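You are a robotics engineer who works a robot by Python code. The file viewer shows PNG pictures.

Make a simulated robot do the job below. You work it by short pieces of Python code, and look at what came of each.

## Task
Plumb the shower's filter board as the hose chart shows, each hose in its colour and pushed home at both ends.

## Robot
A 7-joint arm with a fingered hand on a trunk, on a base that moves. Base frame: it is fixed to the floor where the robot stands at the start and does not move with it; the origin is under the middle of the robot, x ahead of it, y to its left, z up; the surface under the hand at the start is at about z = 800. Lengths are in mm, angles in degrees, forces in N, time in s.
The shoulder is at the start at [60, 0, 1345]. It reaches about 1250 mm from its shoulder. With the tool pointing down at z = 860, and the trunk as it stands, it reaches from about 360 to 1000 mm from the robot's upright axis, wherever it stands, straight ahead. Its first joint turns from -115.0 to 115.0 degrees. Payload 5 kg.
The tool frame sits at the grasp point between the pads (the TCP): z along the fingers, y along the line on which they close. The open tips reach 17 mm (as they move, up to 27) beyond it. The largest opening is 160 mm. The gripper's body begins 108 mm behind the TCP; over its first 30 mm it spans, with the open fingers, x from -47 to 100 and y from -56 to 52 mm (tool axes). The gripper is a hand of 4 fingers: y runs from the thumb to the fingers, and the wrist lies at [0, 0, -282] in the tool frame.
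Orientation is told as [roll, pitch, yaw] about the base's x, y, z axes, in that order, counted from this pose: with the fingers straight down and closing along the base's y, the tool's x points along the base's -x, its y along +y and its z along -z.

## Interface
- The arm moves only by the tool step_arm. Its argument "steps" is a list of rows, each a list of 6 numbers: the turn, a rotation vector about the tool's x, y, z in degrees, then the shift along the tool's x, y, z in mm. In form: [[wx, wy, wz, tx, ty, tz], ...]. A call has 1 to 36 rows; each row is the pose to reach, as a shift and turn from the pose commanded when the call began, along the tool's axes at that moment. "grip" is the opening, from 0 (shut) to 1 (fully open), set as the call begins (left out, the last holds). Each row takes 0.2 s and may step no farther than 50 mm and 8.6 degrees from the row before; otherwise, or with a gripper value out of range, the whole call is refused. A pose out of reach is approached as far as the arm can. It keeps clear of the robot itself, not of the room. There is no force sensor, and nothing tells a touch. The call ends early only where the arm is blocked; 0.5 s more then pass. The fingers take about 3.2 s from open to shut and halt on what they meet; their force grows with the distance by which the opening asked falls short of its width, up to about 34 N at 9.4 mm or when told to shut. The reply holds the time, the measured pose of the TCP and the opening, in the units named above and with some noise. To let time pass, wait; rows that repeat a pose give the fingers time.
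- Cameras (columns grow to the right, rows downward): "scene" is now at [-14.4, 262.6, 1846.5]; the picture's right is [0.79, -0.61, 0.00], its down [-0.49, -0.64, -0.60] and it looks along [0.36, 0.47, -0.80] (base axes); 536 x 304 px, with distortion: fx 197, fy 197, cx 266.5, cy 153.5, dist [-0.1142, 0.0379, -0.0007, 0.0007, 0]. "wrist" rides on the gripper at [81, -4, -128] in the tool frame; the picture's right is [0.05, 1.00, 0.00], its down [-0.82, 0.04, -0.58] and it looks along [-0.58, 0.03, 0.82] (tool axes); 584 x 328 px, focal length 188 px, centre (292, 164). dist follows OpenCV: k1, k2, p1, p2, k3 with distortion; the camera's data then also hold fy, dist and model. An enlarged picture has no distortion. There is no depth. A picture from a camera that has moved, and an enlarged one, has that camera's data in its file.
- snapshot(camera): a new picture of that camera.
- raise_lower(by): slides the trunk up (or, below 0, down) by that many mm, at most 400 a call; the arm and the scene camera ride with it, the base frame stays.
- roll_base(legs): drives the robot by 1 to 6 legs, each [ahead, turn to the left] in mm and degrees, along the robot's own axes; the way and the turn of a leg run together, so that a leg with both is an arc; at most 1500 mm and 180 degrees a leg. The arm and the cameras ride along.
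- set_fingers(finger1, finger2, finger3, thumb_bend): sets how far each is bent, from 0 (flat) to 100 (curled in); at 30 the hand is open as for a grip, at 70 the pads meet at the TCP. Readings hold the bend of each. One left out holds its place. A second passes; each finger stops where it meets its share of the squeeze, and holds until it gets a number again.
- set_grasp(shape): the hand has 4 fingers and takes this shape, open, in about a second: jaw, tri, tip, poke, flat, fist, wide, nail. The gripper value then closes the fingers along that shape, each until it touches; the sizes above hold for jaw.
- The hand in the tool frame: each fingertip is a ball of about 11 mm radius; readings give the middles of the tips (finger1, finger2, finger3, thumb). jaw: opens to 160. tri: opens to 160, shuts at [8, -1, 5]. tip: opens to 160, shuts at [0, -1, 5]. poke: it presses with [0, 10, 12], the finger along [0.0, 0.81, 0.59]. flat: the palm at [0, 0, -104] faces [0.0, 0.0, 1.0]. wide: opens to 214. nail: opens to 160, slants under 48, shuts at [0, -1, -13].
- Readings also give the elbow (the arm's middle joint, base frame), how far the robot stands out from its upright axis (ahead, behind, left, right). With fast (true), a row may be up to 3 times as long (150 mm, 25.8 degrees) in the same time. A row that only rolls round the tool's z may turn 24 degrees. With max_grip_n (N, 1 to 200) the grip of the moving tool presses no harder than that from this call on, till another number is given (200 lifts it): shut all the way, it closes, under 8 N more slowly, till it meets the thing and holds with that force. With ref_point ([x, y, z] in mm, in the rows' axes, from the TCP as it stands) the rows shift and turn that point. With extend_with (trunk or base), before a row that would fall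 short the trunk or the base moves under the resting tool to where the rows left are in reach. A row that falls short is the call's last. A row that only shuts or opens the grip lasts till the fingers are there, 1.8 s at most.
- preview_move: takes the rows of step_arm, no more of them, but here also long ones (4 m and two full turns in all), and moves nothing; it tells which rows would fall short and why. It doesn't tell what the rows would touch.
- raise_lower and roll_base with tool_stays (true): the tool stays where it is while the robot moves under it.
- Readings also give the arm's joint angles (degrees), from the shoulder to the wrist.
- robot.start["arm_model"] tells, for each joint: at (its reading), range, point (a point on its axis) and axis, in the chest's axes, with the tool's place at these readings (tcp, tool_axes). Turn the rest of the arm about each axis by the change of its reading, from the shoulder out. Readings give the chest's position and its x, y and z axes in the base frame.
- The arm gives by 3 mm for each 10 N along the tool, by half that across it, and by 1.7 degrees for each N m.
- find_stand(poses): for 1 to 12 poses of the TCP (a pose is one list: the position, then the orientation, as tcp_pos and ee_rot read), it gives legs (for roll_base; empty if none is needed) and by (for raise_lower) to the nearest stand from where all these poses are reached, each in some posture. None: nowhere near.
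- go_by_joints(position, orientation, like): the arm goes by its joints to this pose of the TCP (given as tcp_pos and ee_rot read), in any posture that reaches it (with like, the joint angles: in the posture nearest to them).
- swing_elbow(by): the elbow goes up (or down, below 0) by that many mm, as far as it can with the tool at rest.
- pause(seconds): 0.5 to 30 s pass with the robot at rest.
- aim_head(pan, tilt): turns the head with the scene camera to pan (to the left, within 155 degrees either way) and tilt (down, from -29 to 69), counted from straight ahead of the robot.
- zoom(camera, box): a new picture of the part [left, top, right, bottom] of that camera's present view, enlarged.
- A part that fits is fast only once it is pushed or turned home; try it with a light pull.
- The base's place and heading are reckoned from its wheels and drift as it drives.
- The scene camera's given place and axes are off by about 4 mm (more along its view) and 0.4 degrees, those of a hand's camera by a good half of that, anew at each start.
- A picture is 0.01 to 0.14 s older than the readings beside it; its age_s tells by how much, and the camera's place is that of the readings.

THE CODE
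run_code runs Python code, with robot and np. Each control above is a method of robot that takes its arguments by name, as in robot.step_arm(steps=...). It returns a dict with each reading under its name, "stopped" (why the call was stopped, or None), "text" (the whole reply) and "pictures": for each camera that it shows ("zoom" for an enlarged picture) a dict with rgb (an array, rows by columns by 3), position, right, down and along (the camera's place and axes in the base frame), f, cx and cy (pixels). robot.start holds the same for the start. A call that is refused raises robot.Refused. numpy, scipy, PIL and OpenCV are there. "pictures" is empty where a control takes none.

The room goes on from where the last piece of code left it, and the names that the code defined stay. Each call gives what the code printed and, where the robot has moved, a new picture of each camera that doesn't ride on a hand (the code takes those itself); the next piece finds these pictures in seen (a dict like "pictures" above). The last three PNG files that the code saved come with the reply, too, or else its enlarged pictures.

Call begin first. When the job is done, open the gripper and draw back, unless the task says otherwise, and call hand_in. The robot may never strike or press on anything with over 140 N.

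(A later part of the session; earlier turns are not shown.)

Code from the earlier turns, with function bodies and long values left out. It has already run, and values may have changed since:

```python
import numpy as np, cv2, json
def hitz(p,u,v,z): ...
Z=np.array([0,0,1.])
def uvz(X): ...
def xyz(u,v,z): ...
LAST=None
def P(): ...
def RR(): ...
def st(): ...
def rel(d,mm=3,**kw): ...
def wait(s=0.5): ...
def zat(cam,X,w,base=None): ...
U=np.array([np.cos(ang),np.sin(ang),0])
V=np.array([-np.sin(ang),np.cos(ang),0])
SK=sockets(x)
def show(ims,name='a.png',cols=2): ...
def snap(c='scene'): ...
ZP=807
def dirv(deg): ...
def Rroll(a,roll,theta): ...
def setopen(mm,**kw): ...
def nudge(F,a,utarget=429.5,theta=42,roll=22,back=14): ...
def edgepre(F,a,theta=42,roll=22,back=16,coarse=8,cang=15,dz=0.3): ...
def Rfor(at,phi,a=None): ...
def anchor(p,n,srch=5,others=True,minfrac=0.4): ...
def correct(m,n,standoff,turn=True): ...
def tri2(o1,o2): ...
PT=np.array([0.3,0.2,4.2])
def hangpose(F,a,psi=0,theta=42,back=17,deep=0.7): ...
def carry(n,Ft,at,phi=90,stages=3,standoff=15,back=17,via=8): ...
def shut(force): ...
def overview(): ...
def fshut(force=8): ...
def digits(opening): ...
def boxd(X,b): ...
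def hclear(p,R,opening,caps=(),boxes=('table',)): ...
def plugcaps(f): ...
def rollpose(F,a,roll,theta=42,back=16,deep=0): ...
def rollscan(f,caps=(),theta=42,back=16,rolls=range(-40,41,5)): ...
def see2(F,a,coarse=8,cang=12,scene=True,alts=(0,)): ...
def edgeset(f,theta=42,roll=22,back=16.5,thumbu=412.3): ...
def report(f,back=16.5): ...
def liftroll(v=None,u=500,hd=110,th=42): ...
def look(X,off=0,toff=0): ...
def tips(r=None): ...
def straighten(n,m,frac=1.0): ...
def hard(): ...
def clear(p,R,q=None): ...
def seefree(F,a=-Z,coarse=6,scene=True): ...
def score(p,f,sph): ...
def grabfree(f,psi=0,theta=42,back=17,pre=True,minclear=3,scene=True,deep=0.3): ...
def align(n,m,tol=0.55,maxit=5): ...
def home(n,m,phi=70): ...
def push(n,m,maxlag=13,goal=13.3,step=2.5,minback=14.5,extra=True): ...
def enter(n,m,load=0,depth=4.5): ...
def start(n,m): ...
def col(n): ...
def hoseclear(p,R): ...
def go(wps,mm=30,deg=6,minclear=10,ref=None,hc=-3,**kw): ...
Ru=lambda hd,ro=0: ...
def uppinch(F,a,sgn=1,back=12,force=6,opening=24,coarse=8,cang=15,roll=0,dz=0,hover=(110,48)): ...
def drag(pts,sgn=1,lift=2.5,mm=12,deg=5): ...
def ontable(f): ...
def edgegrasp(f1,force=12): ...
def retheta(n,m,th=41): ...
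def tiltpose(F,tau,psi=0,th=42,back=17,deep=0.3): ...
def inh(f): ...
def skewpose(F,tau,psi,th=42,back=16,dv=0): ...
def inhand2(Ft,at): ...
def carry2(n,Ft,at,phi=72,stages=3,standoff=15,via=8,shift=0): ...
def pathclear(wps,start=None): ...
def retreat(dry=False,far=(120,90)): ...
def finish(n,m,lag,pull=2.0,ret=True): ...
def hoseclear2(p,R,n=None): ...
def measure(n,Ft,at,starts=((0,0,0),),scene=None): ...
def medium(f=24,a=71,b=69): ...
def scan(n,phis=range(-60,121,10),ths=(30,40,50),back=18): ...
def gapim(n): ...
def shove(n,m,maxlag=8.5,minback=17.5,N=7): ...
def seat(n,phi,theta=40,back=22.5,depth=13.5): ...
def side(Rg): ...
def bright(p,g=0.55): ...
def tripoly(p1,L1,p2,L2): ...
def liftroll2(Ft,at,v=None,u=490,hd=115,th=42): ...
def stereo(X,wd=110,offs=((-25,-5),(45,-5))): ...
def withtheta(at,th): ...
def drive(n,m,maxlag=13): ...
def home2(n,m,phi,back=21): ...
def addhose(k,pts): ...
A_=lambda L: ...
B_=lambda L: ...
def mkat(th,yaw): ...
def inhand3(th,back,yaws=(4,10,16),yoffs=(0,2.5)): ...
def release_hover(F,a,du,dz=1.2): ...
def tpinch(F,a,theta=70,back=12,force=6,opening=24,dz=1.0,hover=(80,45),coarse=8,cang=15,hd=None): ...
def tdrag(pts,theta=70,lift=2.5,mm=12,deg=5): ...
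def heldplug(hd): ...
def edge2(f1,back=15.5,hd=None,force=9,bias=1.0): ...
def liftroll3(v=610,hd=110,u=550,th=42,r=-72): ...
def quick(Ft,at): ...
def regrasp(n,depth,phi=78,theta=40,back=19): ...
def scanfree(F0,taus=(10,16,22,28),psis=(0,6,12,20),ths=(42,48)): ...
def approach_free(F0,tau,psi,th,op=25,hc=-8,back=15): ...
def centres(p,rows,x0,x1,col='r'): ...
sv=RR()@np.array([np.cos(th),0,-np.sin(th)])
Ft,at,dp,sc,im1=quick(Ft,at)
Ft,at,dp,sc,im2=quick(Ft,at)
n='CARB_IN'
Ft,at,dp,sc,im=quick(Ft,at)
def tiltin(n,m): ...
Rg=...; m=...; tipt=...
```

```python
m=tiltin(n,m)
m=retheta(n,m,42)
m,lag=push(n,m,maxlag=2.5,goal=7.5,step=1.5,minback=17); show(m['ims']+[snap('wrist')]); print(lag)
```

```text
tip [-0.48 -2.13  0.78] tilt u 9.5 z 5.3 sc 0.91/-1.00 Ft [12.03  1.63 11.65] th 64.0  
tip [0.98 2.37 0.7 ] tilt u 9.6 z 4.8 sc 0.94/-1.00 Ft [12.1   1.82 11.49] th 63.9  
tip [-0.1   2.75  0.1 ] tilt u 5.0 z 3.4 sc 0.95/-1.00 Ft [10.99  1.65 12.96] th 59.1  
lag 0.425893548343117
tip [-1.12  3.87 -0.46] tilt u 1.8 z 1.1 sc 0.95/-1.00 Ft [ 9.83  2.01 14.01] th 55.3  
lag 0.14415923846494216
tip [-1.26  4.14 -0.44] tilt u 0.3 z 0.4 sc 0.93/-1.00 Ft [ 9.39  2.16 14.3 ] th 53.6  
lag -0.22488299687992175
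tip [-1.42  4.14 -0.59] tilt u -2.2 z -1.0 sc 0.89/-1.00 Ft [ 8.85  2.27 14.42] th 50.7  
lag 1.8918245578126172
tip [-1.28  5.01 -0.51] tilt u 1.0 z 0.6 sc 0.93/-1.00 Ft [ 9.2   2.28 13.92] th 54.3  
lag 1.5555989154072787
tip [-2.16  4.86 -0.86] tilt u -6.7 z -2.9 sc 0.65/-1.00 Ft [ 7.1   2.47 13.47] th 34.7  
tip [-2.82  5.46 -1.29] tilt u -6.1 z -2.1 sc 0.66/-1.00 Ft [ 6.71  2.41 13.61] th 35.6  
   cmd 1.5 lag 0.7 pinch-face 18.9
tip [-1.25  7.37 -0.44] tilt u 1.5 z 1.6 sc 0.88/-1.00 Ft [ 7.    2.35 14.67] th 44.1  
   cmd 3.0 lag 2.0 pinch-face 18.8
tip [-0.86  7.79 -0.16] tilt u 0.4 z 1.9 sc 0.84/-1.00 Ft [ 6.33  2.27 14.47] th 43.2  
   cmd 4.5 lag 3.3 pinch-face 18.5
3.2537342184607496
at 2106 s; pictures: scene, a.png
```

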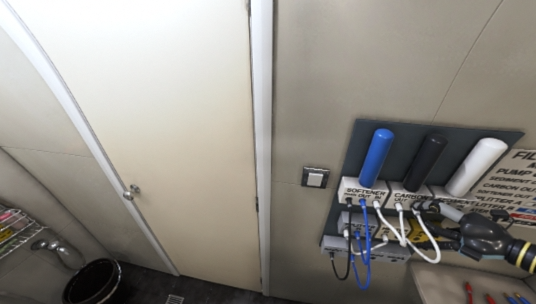

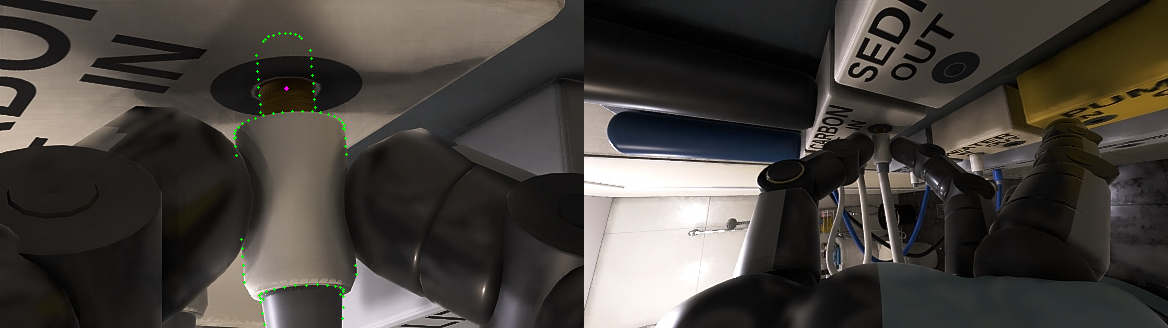

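```python
rel(-V*2.8,mm=1); m=measure(n,m['Ft'],m['at'])
m,lag=home2(n,m,60); g=gapim(n); print(lag)
addhose('w3',[(238,699,1220),(238,667,1220),(238,620,1212),(240,570,1195),(240,548,1165),(235,580,1140),(228,650,1112)])
if m['e'][1]>13.4 and m['sc']>0.55:
    m=finish(n,m,lag,ret=False); g2=gapim(n); retreat(); w=snap('wrist'); s=zat('scene',xyz(240,620,1150),120); show([g,g2,w,s])
else: show(m['ims']+[g])
```

```text
tip [-1.53  8.01 -0.63] tilt u 1.0 z 0.8 sc 0.80/-1.00 Ft [ 6.77  2.68 14.64] th 43.3  
tip [-0.48  7.61 -0.08] tilt u 0.2 z 3.3 sc 0.93/-1.00 Ft [12.2   0.73 19.67] th 41.9  
pinch off [-2.1   1.65 -0.15]
tip [-0.5   7.66 -0.1 ] tilt u 0.4 z 3.4 sc 0.90/-1.00 Ft [14.04 -0.79 19.79] th 42.0  
hard gap 29.8 [[29.5, 126.5, -16.8], [-0.1, 15.1, 6.3], [-31.0, 126.9, -16.8], [0.7, -14.7, 3.5]]
tip [-0.7   7.85 -0.33] tilt u -0.8 z 3.8 sc 1.00/-1.00 Ft [13.96 -0.45 18.87] th 41.3  
tip [-0.73  7.75 -0.43] tilt u -1.2 z 2.9 sc 0.97/-1.00 Ft [13.85 -0.19 18.54] th 40.5  
tip [-0.86  7.93 -0.42] tilt u -1.1 z 2.5 sc 0.93/-1.00 Ft [13.58  0.18 18.65] th 40.5  
   cmd 2.8 lag 2.5 pinch-face 25.5
tip [-0.78  8.7  -0.29] tilt u -0.6 z 2.0 sc 0.93/-1.00 Ft [13.58  0.37 18.44] th 40.7  
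   cmd 5.1 lag 3.9 pinch-face 24.6
tip [-0.1   9.61  0.13] tilt u -1.2 z 1.3 sc 0.92/-1.00 Ft [13.2  0.5 18.6] th 39.8  
   cmd 7.4 lag 5.5 pinch-face 23.9
tip [-0.71 13.96  0.01] tilt u -0.2 z 1.9 sc 0.94/-1.00 Ft [13.1   0.6  19.31] th 41.0  
   cmd 9.7 lag 3.4 pinch-face 19.5
tip [-1.7  14.93 -0.74] tilt u -0.2 z 0.7 sc 0.90/-1.00 Ft [12.86  0.93 19.28] th 40.5  
   cmd 12.0 lag 4.5 pinch-face 18.3
tip [-1.75 14.93 -0.83] tilt u -0.2 z 0.1 sc 0.89/-1.00 Ft [12.7   1.28 18.94] th 40.3  
   cmd 14.3 lag 6.4 pinch-face 17.9
tip [-0.57 14.26 -0.09] tilt u -0.2 z 0.0 sc 0.91/-1.00 Ft [12.68  1.4  18.42] th 40.3  
   cmd 16.6 lag 10.2 pinch-face 19.4
10.159032933270034
tip [-1.21 14.61 -0.49] tilt u -0.1 z 0.1 sc 0.91/-1.00 Ft [13.43  1.23 19.25] th 40.0  
tip [-0.82 14.17 -0.37] tilt u -0.8 z -0.4 sc 0.81/-1.00 Ft [13.33  2.94 19.7 ] th 39.1  
DEPTH pulled 14.6 released 14.2
retreat clearance 2.5 [[35.0, -24.0, 14.0], [69.0, -60.0, 40.0], [104.0, -90.0, 60.0]]
at 2135 s; pictures: scene, a.png
```

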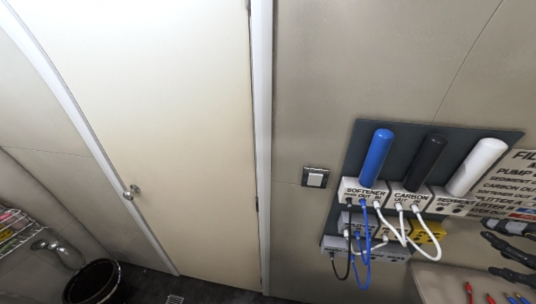

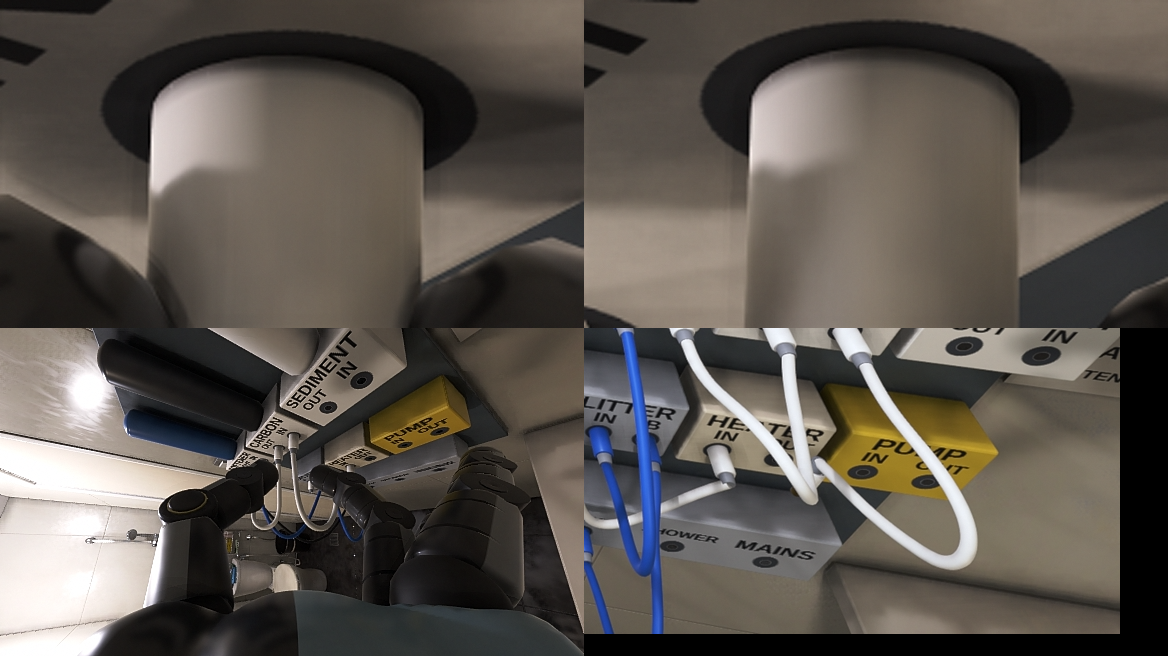

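```python
for z in (1105,1115,1125): print(uvz(hitz(s,818-584,465-328,z)))
J=hitz(s,818-584,465-328,1118); F0=J-32*Z
addhose('w3',[(238,699,1220),(238,667,1220),(240,620,1212),(245,570,1195),(247,548,1165),(243,580,1142),tuple(uvz(J))])
pg,Rg,s_=skewpose(F0,21,4,50); p1=pg+U*95-V*15+Z*5
print(uvz(p1),clear(p1,Rg),hoseclear(p1,Rg))
go([(xyz(380,590,1180),Rg),(p1,Rg)],mm=20,deg=6,minclear=3); wait(0.5); st()
look(J,-25,-5)
w=snap('wrist'); f,ims=seefree(F0,-Z,coarse=12); show(ims+[w,zat('wrist',J-V*40+Z*30,220,w)])
```

```text
[ 251.55  661.77 1105.  ]
[ 244.74  654.74 1115.  ]
[ 237.94  647.72 1125.  ]
[ 340.43  636.61 1109.74] (24.0, 'row1', 4) (73.7, 'w3', 5, 11)
uvz [ 339.52  637.99 1108.2 ] q [ 17.6  62.6  70.6  90.2  -3.1  66.1 149.3] elbow [ 498.59  115.5  1388.  ] open 24.7 stop None t 2140.2
free [ 241.82  653.33 1088.99] [-0.  0. -1.] [0.8, 0.69] 132
at 2143 s; pictures: scene, a.png
```

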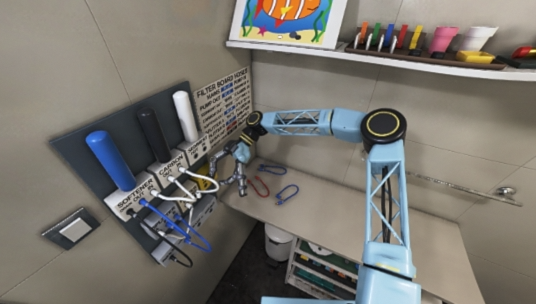

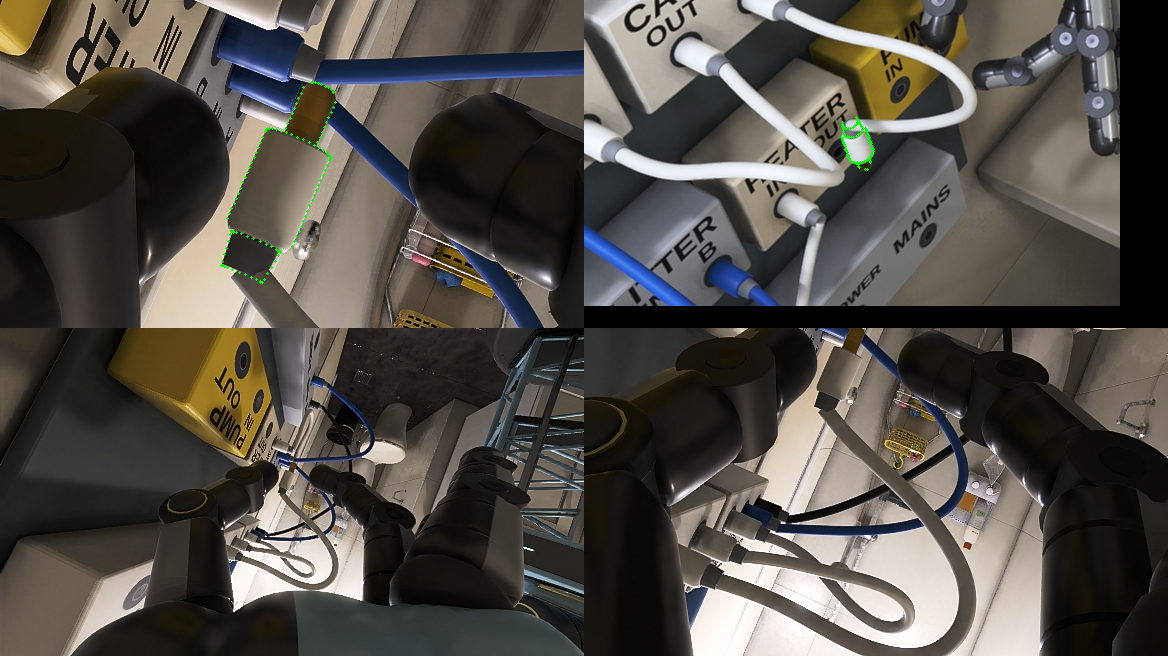

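```python
F0=f['F'].copy(); addhose('w3',[(238,699,1220),(238,667,1220),(241,620,1212),(248,570,1195),(250,550,1168),(247,585,1142),tuple(uvz(F0+32*Z))])
scanfree(F0,taus=(21,),psis=(2,6),ths=(46,50))
f,ims=approach_free(F0,21,3,48)
fshut(10); Ft,at,im,sc=inhand3(49,16,(6,12,18))
n='SED_OUT'
for ph in (50,60,70,80):
    Rg=Rfor(at,ph); p=SK[n]+V*6-Rg@(Ft+14*at); print(ph,clear(p,Rg),hoseclear(p,Rg))
show(ims+[im,snap('wrist')])
```

```text
21 2 [(46, (12.3, 'row1', 5), (2.1, 'w3', 5, 0)), (50, (12.4, 'row2', 0), (2.0, 'w3', 5, 0))]
21 6 [(46, (12.4, 'row2', 0), (0.6, 'w3', 4, 17)), (50, (12.4, 'row2', 0), (2.1, 'w3', 5, 0))]
free [ 241.73  653.07 1088.13] [ 0.01  0.   -1.  ] [0.89] 81
free [ 241.99  652.91 1088.39] [ 0.01  0.   -1.  ] [0.91] 86
  rel: theta 49.9 yaw 21.2 back 16.0 off [ 0.04  0.56 -0.39]
gap 35.7 [[30.0, 125.8, -15.0], [0.2, 21.6, 6.9], [-30.3, 125.1, -14.8], [0.1, -14.1, 4.5]]
  rel: theta 50.0 yaw 8.1 back 18.4 off [-1.11  4.78  0.27]
   sc 0.88
50 (9.9, 'row1', 14) (42.3, 'w3', 0, 11)
60 (9.9, 'row1', 14) (47.0, 'w3', 0, 11)
70 (-0.1, 'row2', 18) (52.4, 'w3', 0, 11)
80 (-11.2, 'row2', 18) (58.2, 'w3', 0, 11)
at 2151 s; pictures: scene, a.png
```

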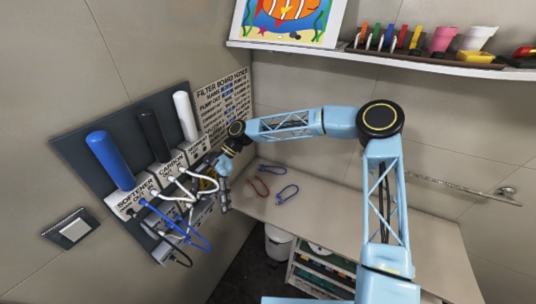

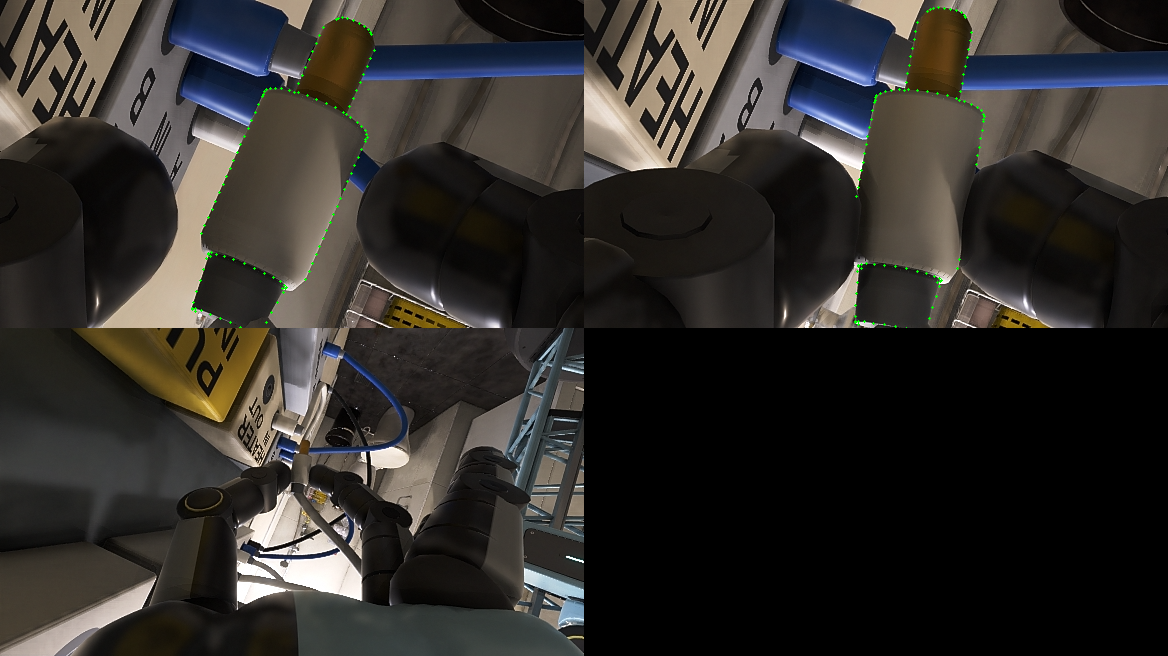

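```python
addhose('w3',[(238,699,1220),(238,667,1220),(240,640,1217)])
go([(P()+U*45-V*18,RR())],mm=8,minclear=3)
Ft,at,ims=carry2(n,Ft,at,58,stages=3,shift=20,via=5); st()
m=measure(n,Ft,at); m=start(n,m)
if m['e'][1]<4.2: rel(V*(5-m['e'][1]),mm=1); m=measure(n,m['Ft'],m['at'])
m=retheta(n,m,42)
m,lag=push(n,m,maxlag=3.5,goal=8,step=2,minback=17); show(m['ims']+[snap('wrist'),zat('scene',xyz(280,620,1180),120)]); print(lag)
```

```text
rel: theta 50.3 yaw 8.0 back 18.4 off [-1.03  4.81  0.19]
   sc 0.91
  rel: theta 50.7 yaw 7.7 back 18.5 off [-1.22  4.89  0.45]
   sc 0.83
  rel: theta 50.9 yaw 7.1 back 18.4 off [-1.15  4.97  0.43]
   sc 0.91
uvz [ 319.01  649.43 1225.4 ] q [ 30.   79.9  98.6 103.7 -23.1  46.4  93.1] elbow [ 550.01   15.96 1267.8 ] open 128.6 stop None t 2161.0
tip [ -0.52 -13.26  -0.96] tilt u -0.2 z 0.4 sc 0.88/-1.00 Ft [13.19  7.46 16.41] th 50.8  
tip [ 1.44 -3.45  1.28] tilt u 0.1 z -0.2 sc 0.87/-1.00 Ft [13.65  7.42 15.35] th 51.0  
tip [-0.13 -2.78 -0.15] tilt u 1.2 z 0.5 sc 0.88/-1.00 Ft [13.29  7.54 16.49] th 52.3  
tip [-1.43  3.64 -0.84] tilt u -3.0 z -2.1 sc 0.89/-1.00 Ft [12.53  7.4  16.18] th 47.4  
tip [-1.65  3.6  -1.  ] tilt u -5.7 z -3.2 sc 0.89/-1.00 Ft [12.26  7.02 15.2 ] th 44.5  
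tip [-0.34  4.39  0.06] tilt u -1.5 z -1.2 sc 0.83/-1.00 Ft [10.96  7.53 16.69] th 40.4  
tip [0.05 4.17 0.25] tilt u -4.0 z -1.4 sc 0.81/-1.00 Ft [10.39  6.88 16.  ] th 38.2  
   cmd 2.0 lag 1.5 pinch-face 26.3
tip [-0.97  7.51 -0.31] tilt u -2.2 z 0.4 sc 0.82/-1.00 Ft [10.49  6.84 16.64] th 40.7  
   cmd 4.0 lag -0.3 pinch-face 22.5
tip [-1.53  8.38 -0.67] tilt u -1.9 z 0.6 sc 0.83/-1.00 Ft [10.15  6.84 16.8 ] th 41.0  
   cmd 6.0 lag 0.9 pinch-face 21.7
0.9352957775977302
at 2173 s; pictures: scene, a.png
```

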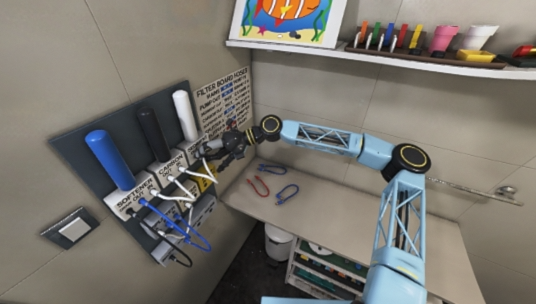

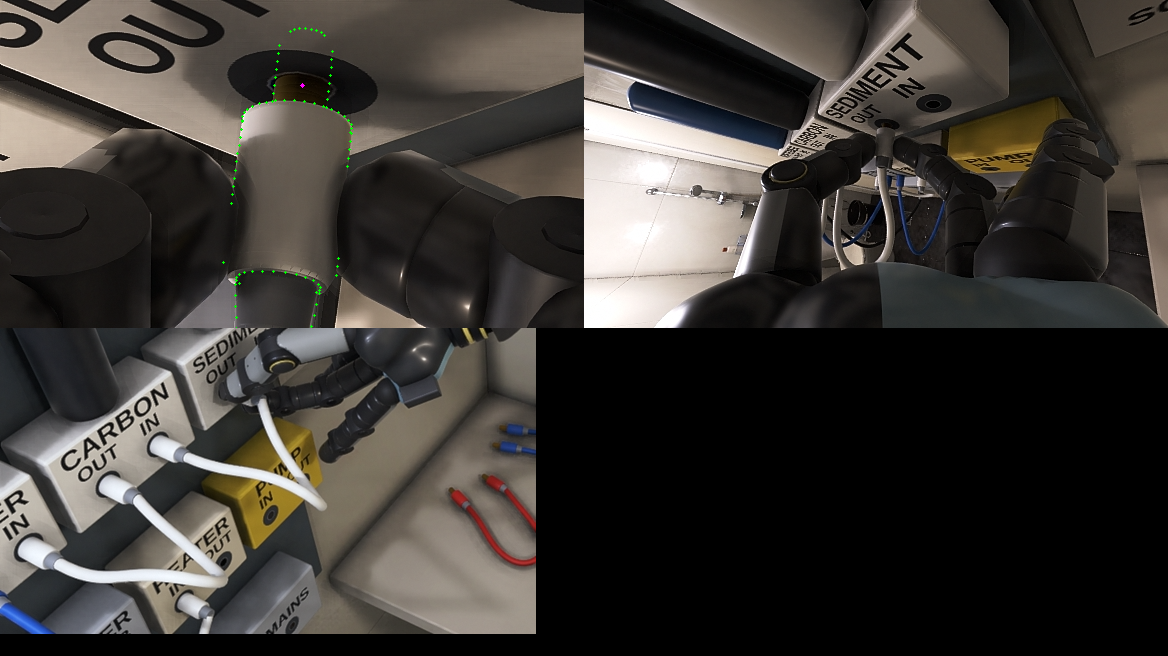

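```python
rel(-V*0.7,mm=1)
m,lag=home2(n,m,58); g=gapim(n); print(lag)
addhose('w3',[(238,699,1220),(238,667,1220),(248,610,1225),(262,575,1228),(280,556,1215),(298,575,1202),(310,615,1208),(318,667,1220),(318,699,1220)])
if m['e'][1]>13.4 and m['sc']>0.55:
    m=finish(n,m,lag,ret=False); g2=gapim(n); retreat(); w=snap('wrist'); s=zat('scene',xyz(260,620,1150),120); show([g,g2,w,s])
else: show(m['ims']+[g])
```

```text
tip [-0.55  7.68 -0.13] tilt u 0.5 z 1.4 sc 0.88/-1.00 Ft [12.33  1.27 20.91] th 40.9  
pinch off [-1.72  1.3   0.84]
tip [-0.77  7.87 -0.29] tilt u 0.6 z 1.6 sc 0.82/-1.00 Ft [13.67  0.31 20.32] th 41.2  
hard gap 31.2 [[29.8, 125.1, -16.3], [0.2, 14.5, 5.5], [-29.8, 126.7, -17.0], [0.4, -16.7, 2.4]]
tip [0.27 7.25 0.13] tilt u -0.0 z 1.6 sc 0.85/-1.00 Ft [13.56  0.28 19.27] th 40.7  
tip [0.12 7.36 0.07] tilt u 0.1 z 1.9 sc 0.89/-1.00 Ft [13.45  0.37 19.13] th 41.0  
   cmd 2.3 lag 2.0 pinch-face 26.8
tip [-0.55  7.94 -0.4 ] tilt u -1.0 z 0.8 sc 0.89/-1.00 Ft [13.13  0.53 18.89] th 39.5  
   cmd 4.6 lag 2.9 pinch-face 25.4
tip [-0.89  9.33 -0.47] tilt u -1.7 z 0.7 sc 0.86/-1.00 Ft [12.91  0.61 18.78] th 39.0  
   cmd 6.9 lag 3.1 pinch-face 23.3
tip [-0.88 10.52 -0.41] tilt u -0.6 z 1.1 sc 0.89/-1.00 Ft [12.62  0.77 19.41] th 40.2  
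   cmd 9.2 lag 5.2 pinch-face 23.1
tip [-1.04 13.91 -0.26] tilt u -0.4 z 1.3 sc 0.92/-1.00 Ft [12.7   0.84 19.6 ] th 40.4  
   cmd 11.5 lag 4.6 pinch-face 20.3
tip [-1.29 14.65 -0.55] tilt u -0.2 z 0.8 sc 0.85/-1.00 Ft [12.51  0.96 19.54] th 40.4  
   cmd 13.8 lag 5.6 pinch-face 18.9
tip [-1.27 14.64 -0.57] tilt u -0.5 z 0.3 sc 0.84/-1.00 Ft [12.28  1.12 19.35] th 39.9  
   cmd 16.1 lag 8.0 pinch-face 19.0
tip [-0.91 14.46 -0.39] tilt u -0.3 z 0.0 sc 0.80/-1.00 Ft [12.18  1.3  19.09] th 40.0  
   cmd 18.4 lag 10.0 pinch-face 18.7
9.97201183428913
tip [-0.69 14.36 -0.25] tilt u 0.3 z 0.4 sc 0.71/-1.00 Ft [12.94  1.06 19.82] th 40.3  
tip [-1.05 14.47 -0.5 ] tilt u 0.4 z 0.2 sc 0.78/-1.00 Ft [12.83  2.18 19.29] th 40.3  
DEPTH pulled 14.4 released 14.5
retreat clearance 2.8 [[34.0, -24.0, 15.0], [68.0, -60.0, 42.0], [102.0, -90.0, 63.0]]
at 2199 s; pictures: scene, a.png
```

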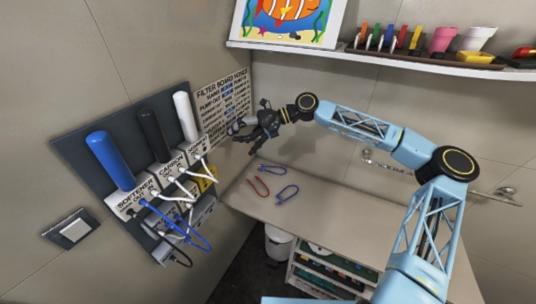

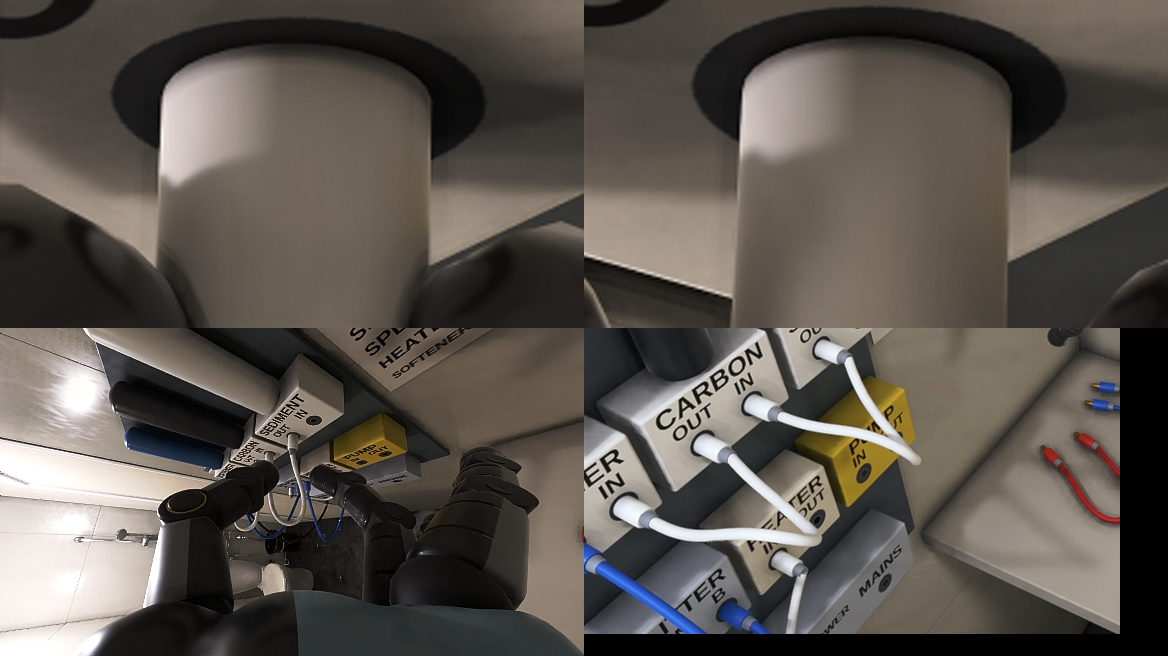

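```python
go([(xyz(520,560,1100),Rroll(dirv(90),-20,60)),(xyz(590,620,930),Rroll(dirv(58),0,75))],mm=30,deg=7)
ims=tpinch(xyz(621,686,ZP),dirv(58),theta=75,dz=2.2,hover=(45,),coarse=10)
tdrag([(580,675,80),(530,660,100),(480,640,114),(445,628,116),(428.5,636,114)],theta=75,lift=1.0,mm=14)
f,ims2=heldplug(114); look(xyz(480,600,800)); show(ims+ims2+[zat('scene',xyz(480,580,800),100)])
```

```text
plug [618.39 680.75 808.85] head 65.3 pitch -0.0 sc 0.87
uvz [612.28 669.62 820.2 ] q [  6.3  70.6  52.5  81.  -67.   44.6 112.1] elbow [ 500.32  202.14 1310.6 ] open 24.2 stop None t 2206.7
gap 31.5 [[30.0, 124.7, -14.9], [0.1, 15.4, 5.7], [-29.5, 124.7, -15.0], [0.8, -16.1, 4.0]]
gap 30.3
uvz [430.5  634.61 822.1 ] q [ 11.5  70.9  61.8 100.3 -70.2  45.6  77.6] elbow [ 512.59  165.01 1317.4 ] open 128.8 stop None t 2213.4
[426.76 645.8  807.9 ] 117.0823267008253 0.8478260869565217 [-0.46  0.89 -0.01]
at 2215 s; pictures: scene, a.png
```

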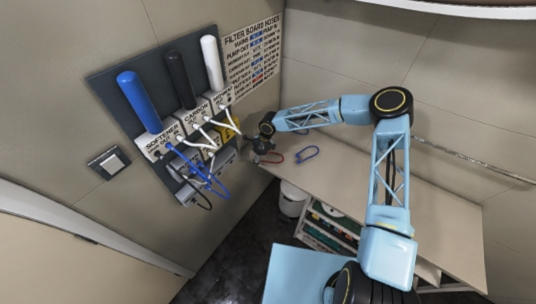

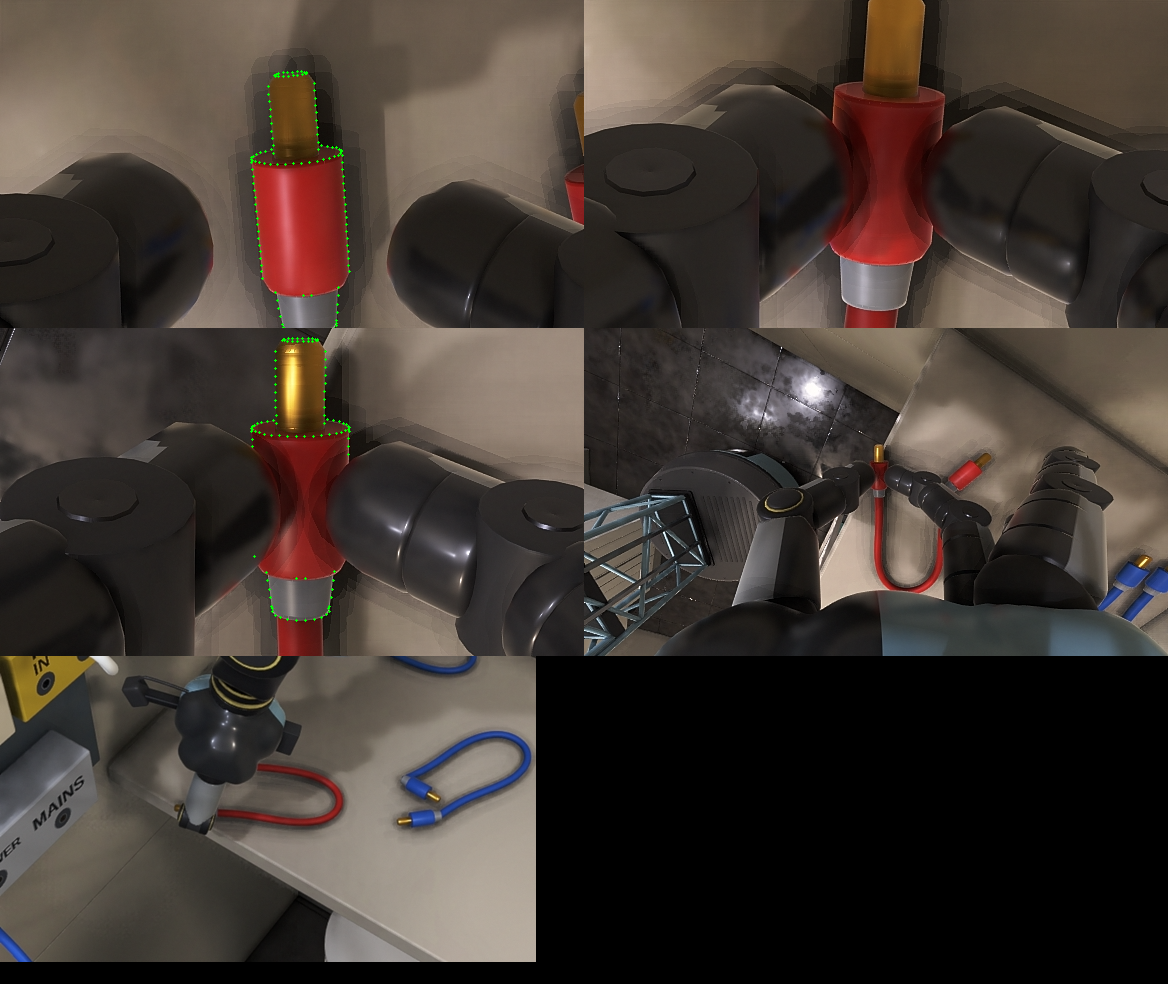

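```python
f1,ims0=release_hover(f['F'].copy(),f['a'],-3.3,dz=0.5)
def edge3(f1,theta=40,target=1.2):
    f2,ims=edgeset(dict(f1),theta=theta,back=15,thumbu=413.3)
    for k in range(3):
        f2,ims=see2(f2['F'],f2['a'],coarse=3,scene=False); Ft,at,b,off=inh(f2)
        th=np.arctan2(at[0],at[2]); sv=np.array([np.cos(th),0,-np.sin(th)]); dp=-off@sv; print('   deep %.2f'%dp)
        if abs(dp-target)<0.6: break
        if abs(dp-target)>5: show(list(ims)); raise Exception('off')
        rel(RR()@sv*(target-dp),mm=1.5)
    fshut(10); rel(Z*6,mm=3); Ft,at,dp,sc,im=quick(Ft,at)
    return Ft,at,dp,sc,[ims[0],im]
Ft,at,dp,sc,ims=edge3(f1); show([ims0[0]]+ims)
```

```text
uvz [415.52 619.97 850.5 ] q [  31.2   81.    64.9  118.6 -130.1   15.5  104.2] elbow [ 552.95   -0.26 1232.  ] open 24.9 stop None t 2220.8
plug [421.25 644.46 808.05] head 122.0 pitch -3.2 157 163
shift 0.7596328610076132
plug [420.   644.88 807.3 ] head 123.5 pitch -3.2 99 111
plug [419.98 644.74 807.57] head 123.4 pitch -3.3 86 94
  rel: theta 37.3 yaw -2.4 back 15.7 off [ 0.28  0.35 -0.19]
   deep -0.34
plug [419.77 643.77 807.9 ] head 123.5 pitch -3.1 88 97
  rel: theta 37.5 yaw -2.4 back 15.0 off [-1.48 -0.04  1.14]
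   deep 1.87
plug [419.9  644.28 806.5 ] head 123.5 pitch -3.2 88 97
  rel: theta 37.5 yaw -2.5 back 14.9 off [-0.6   0.3   0.48]
   deep 0.76
gap 34.9 [[30.0, 125.0, -15.9], [0.1, 18.1, 5.0], [-29.6, 125.6, -15.2], [-0.1, -16.8, 5.0]]
t 2232.5 theta 38.4 yaw -2.0 back 16.1 deep 2.60 y 2.1 gap 34.9 sc 0.94
at 2232 s; pictures: scene, a.png
```

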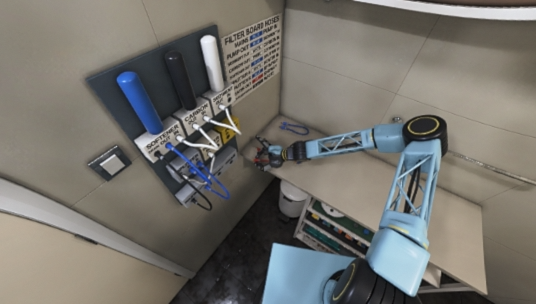

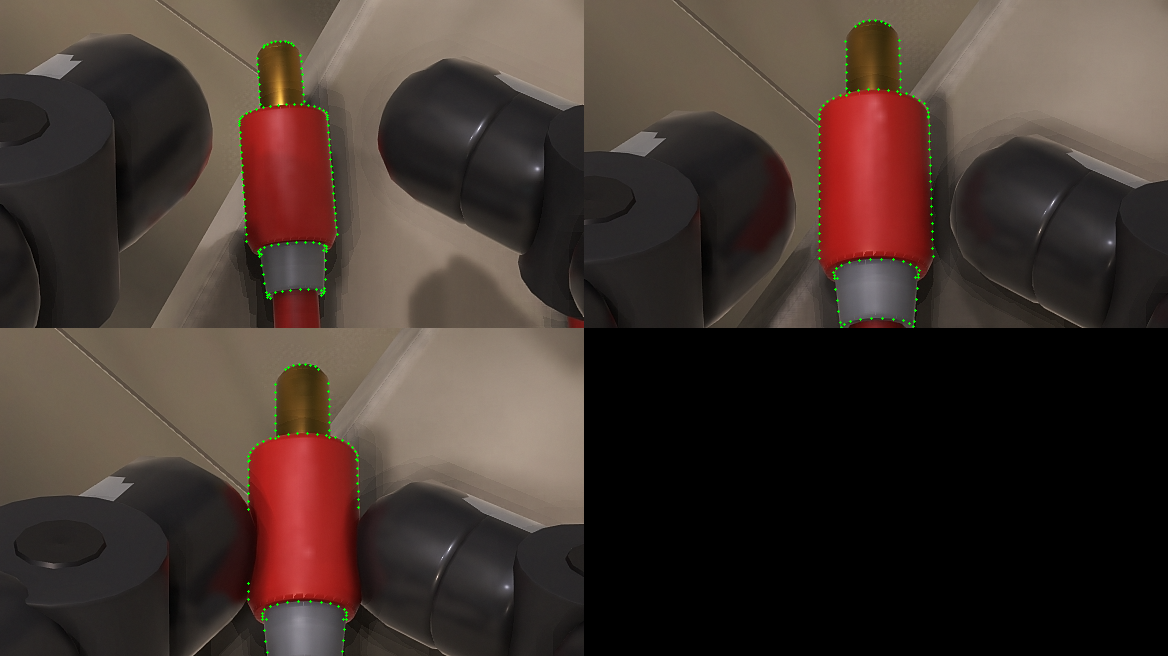

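```python
liftroll3(); Ft,at,dp0,sc,im1=quick(Ft,at); wait(2.5); Ft,at,dp,sc,im2=quick(Ft,at); st()
n='HEAT_OUT'
for ph in (50,60,70,80):
    Rg=Rfor(at,ph); p=SK[n]+V*6-Rg@(Ft+14*at); print(ph,clear(p,Rg),hoseclear(p,Rg))
show([im1,im2,snap('wrist'),zat('scene',xyz(530,570,950),130)])
```

```text
t 2239.1 theta 39.1 yaw -3.7 back 17.2 deep 5.72 y 2.8 gap 34.5 sc 0.47
t 2243.3 theta 45.1 yaw -4.7 back 15.7 deep 8.75 y 2.9 gap 34.5 sc 0.39
uvz [ 549.17  607.9  1050.85] q [ 23.1  94.7  89.4  63.5 -15.6  85.4  74.3] elbow [ 549.86   78.58 1133.2 ] open 130.8 stop None t 2243.3
50 (6.9, 'row2', 13) (19.2, 'w3', 5, 21)
60 (6.9, 'row2', 13) (29.1, 'w1', 6, 11)
70 (6.9, 'row2', 13) (34.2, 'w1', 6, 11)
80 (6.9, 'row2', 13) (39.3, 'w1', 6, 11)
at 2243 s; pictures: scene, a.png
```

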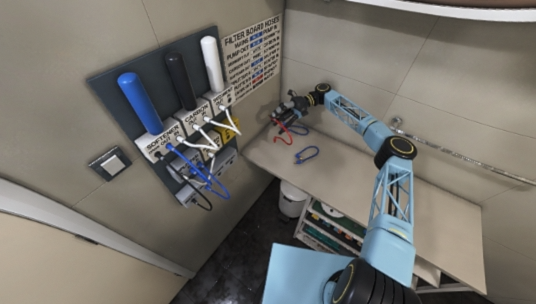

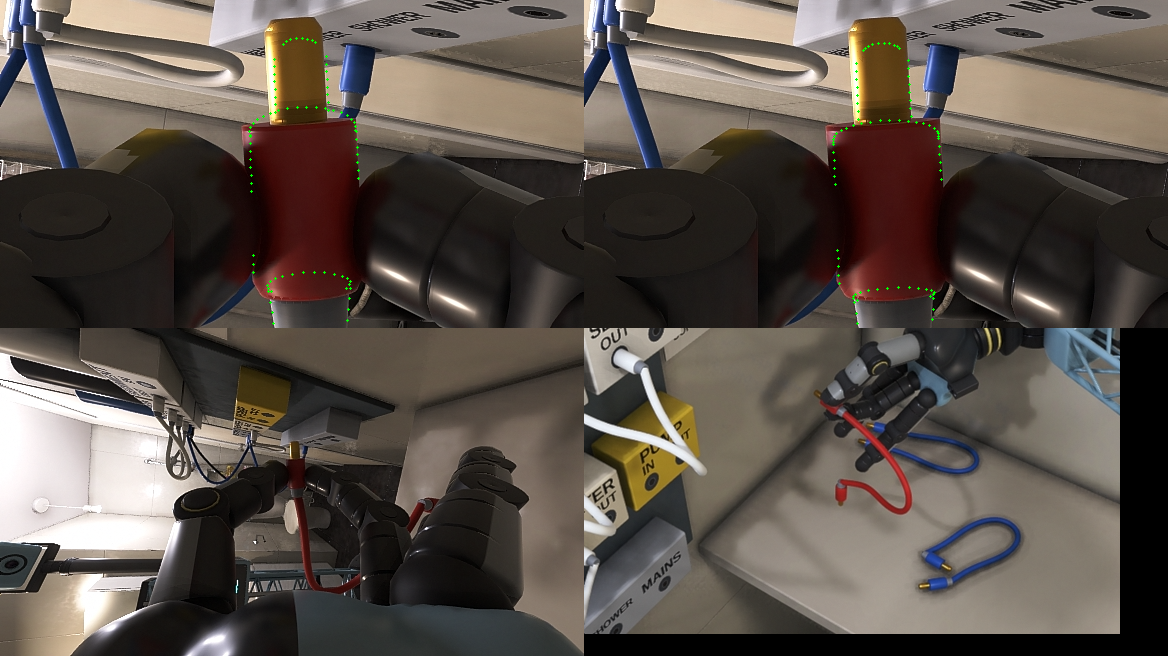

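```python
at=mkat(63,-5); Ft=PT+14.5*at+[-1,2.5,1.5]
Ft,at,dp0,sc,im1=quick(Ft,at); wait(1.5); Ft,at,dp,sc,im2=quick(Ft,at)
for th in (None,53):
  for ph in (60,70,80):
    Rg=Rfor(at if th is None else withtheta(at,th),ph); p=SK[n]+V*6-Rg@(Ft+14*at); print(th,ph,clear(p,Rg),hoseclear(p,Rg))
show([im1,im2])
```

```text
t 2243.3 theta 67.0 yaw -6.5 back 14.3 deep 0.94 y 2.1 gap 34.5 sc 0.86
t 2245.7 theta 67.0 yaw -6.5 back 14.3 deep 0.81 y 2.1 gap 34.5 sc 0.85
None 60 (-1.0, 'row2', 22) (20.4, 'w1', 6, 11)
None 70 (-22.8, 'row2', 22) (25.7, 'w1', 6, 11)
None 80 (-16.7, 'row2', 22) (31.3, 'w1', 6, 11)
53 60 (4.8, 'row2', 13) (13.7, 'w1', 6, 11)
53 70 (4.8, 'row2', 13) (19.4, 'w1', 6, 11)
53 80 (4.8, 'row2', 13) (25.3, 'w1', 6, 11)
at 2246 s; pictures: scene, a.png
```

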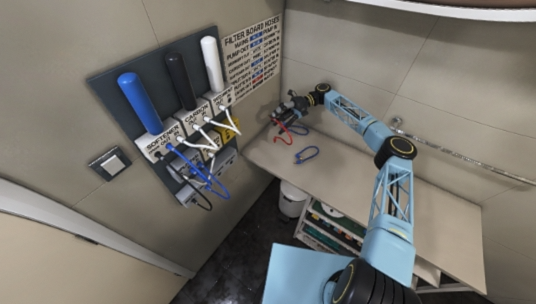

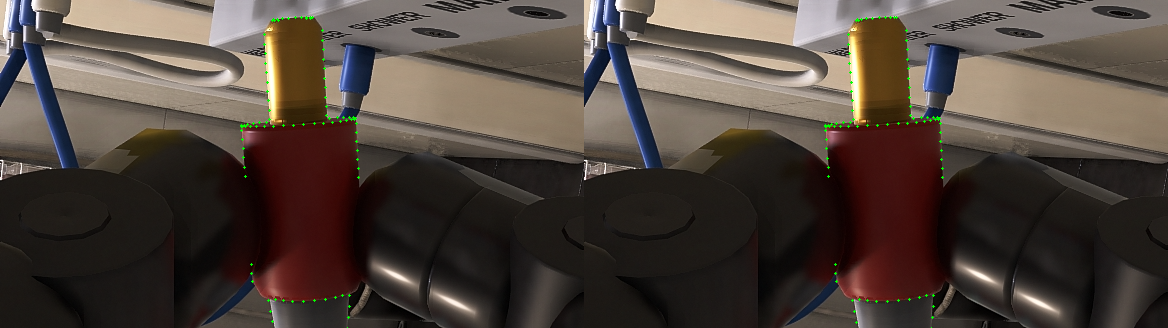

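```python
tipt=Ft+14*at; Rg=Rfor(withtheta(at,55),80)
go([(xyz(490,630,1055)-Rg@tipt,Rg)],mm=10,deg=3,minclear=3); Ft,at,dp,sc,im=quick(Ft,at)
if -0.3<dp<3.2 and sc>0.6:
    tipt=Ft+14*at; Rg=Rfor(withtheta(at,55),78); print(clear(SK[n]+V*5-Rg@tipt,Rg))
    go([(SK[n]-V*55+U*30-Rg@tipt,Rg),(SK[n]-V*10-Rg@tipt,Rg)],mm=14,deg=4,minclear=3); st()
    m=measure(n,Ft,at); show(m['ims']+[snap('wrist')])
```

```text
t 2248.7 theta 66.0 yaw -7.1 back 14.3 deep 1.34 y 2.2 gap 34.5 sc 0.88
(6.2, 'row2', 13)
uvz [ 254.26  656.35 1053.4 ] q [ 26.6  89.3  83.6 108.  -15.2  38.8  96. ] elbow [ 553.8    43.63 1170.5 ] open 130.8 stop None t 2254.7
tip [  1.14 -11.05   1.17] tilt u 12.3 z 3.1 sc 0.86/-1.00 Ft [13.29  0.46 10.84] th 67.8
at 2258 s; pictures: scene, a.png
```

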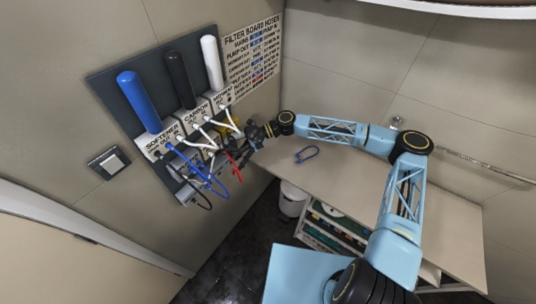

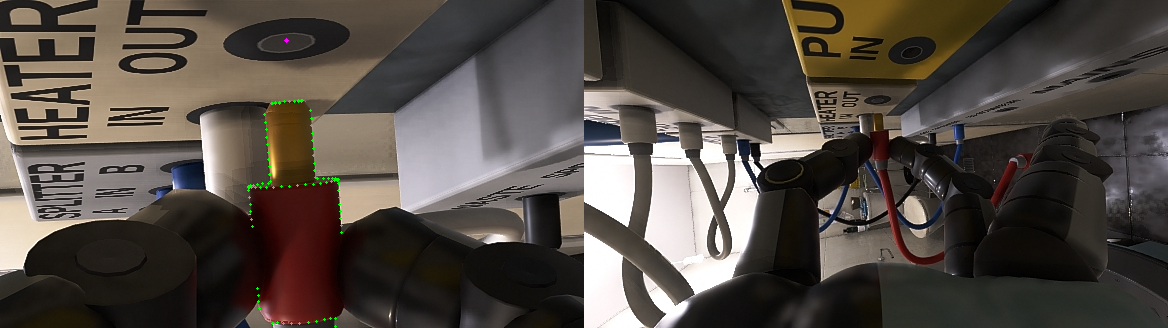

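```python
m=tiltin(n,m)
m=retheta(n,m,42)
m,lag=push(n,m,maxlag=2.5,goal=7.5,step=1.5,minback=17); show(m['ims']+[snap('wrist'),zat('scene',xyz(250,620,980),120)]); print(lag)
```

```text
tip [ 2.67 -2.41  0.11] tilt u 15.4 z 3.7 sc 0.76/-1.00 Ft [14.3   0.34  9.79] th 71.1  
tip [-1.33 -2.52  0.23] tilt u 14.5 z 3.2 sc 0.73/-1.00 Ft [14.17  0.35  9.61] th 70.0  
tip [-0.59  2.    0.29] tilt u 16.4 z 3.2 sc 0.89/-1.00 Ft [13.7   0.56  9.63] th 72.0  
tip [0.99 2.39 0.37] tilt u 17.4 z 4.6 sc 0.74/-1.00 Ft [13.87  0.17  9.4 ] th 73.4  
lag 1.4981804174675544
tip [-0.42  2.72  0.02] tilt u 7.6 z 3.7 sc 0.95/-1.00 Ft [10.38  1.14 11.24] th 63.2  
lag 0.27349158128049833
tip [1.46 3.2  0.53] tilt u 7.6 z 2.4 sc 0.90/-1.00 Ft [10.37  1.52 11.21] th 63.0  
lag 1.6433779461727944
tip [-1.04  3.49 -0.22] tilt u -0.6 z 1.1 sc 0.93/-1.00 Ft [ 8.15  1.6  13.11] th 54.6  
lag 1.0127634647649337
tip [ 1.24  4.11 -0.64] tilt u 3.2 z 2.6 sc 0.58/-1.00 Ft [ 8.36  3.01 11.54] th 58.6  
lag 0.5346024259130253
tip [-1.59  4.12 -0.37] tilt u 3.0 z 0.3 sc 0.95/-1.00 Ft [ 5.38  2.24 13.94] th 45.5  
tip [-1.72  4.69 -0.34] tilt u 2.9 z 0.9 sc 0.93/-1.00 Ft [ 4.07  2.37 14.12] th 45.6  
   cmd 1.5 lag 0.8 pinch-face 19.1
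tip [0.62 5.13 0.41] tilt u 0.5 z 1.9 sc 0.60/-1.00 Ft [ 4.15  2.02 12.83] th 43.5  
   cmd 3.0 lag 0.8 pinch-face 17.6
tip [0.52 5.41 0.43] tilt u 0.7 z 1.8 sc 0.64/-1.00 Ft [ 4.01  2.26 12.48] th 43.7  
   cmd 4.5 lag 1.7 pinch-face 17.1
tip [1.87 5.17 0.91] tilt u 1.8 z 1.8 sc 0.67/-1.00 Ft [ 4.02  2.71 11.9 ] th 44.7  
   cmd 6.0 lag 2.1 pinch-face 15.9
tip [2.36 4.86 1.04] tilt u 5.0 z 2.2 sc 0.67/-1.00 Ft [ 3.97  3.26 11.21] th 48.0  
   cmd 7.5 lag 4.4 pinch-face 16.7
4.394295119333833
at 2291 s; pictures: scene, a.png
```

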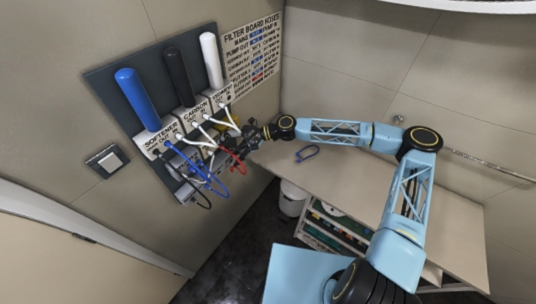

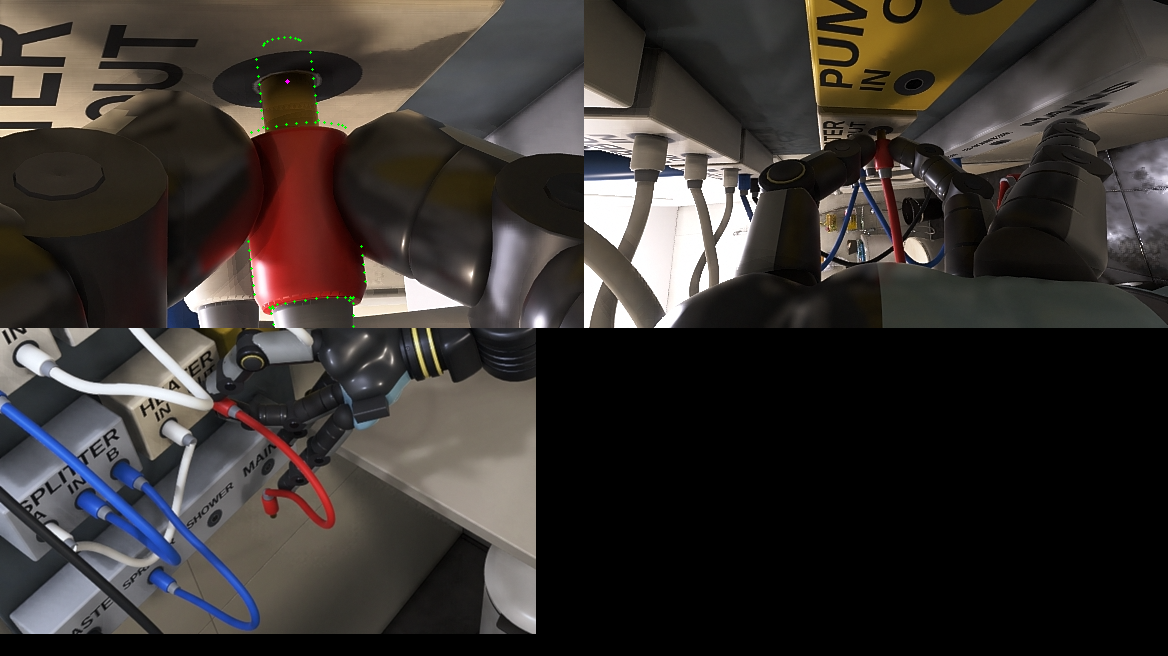

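```python
Ft,at=m['Ft'],m['at']
go([(P()-V*10,None),(P()-V*35+U*10,None)],mm=5,minclear=-10)
a=dirv(108)
go([(xyz(400,610,1055),Rroll(a+0.25*Z,-80,46)),(xyz(530,600,1040),Rroll(a+0.25*Z,-78,46))],mm=18,deg=5,minclear=3)
print(LAST['fingertips'][1::2]); Ft,at,dp,sc,im=quick(Ft,at); show([im,snap('wrist'),zat('scene',xyz(500,570,950),130)])
```

```text
[[0.3, 10.5, 4.0], [0.3, -15.5, 3.2]]
t 2297.3 theta 43.0 yaw -1.3 back 5.5 deep 2.62 y 5.9 gap 26.0 sc 0.35
at 2297 s; pictures: scene, a.png
```

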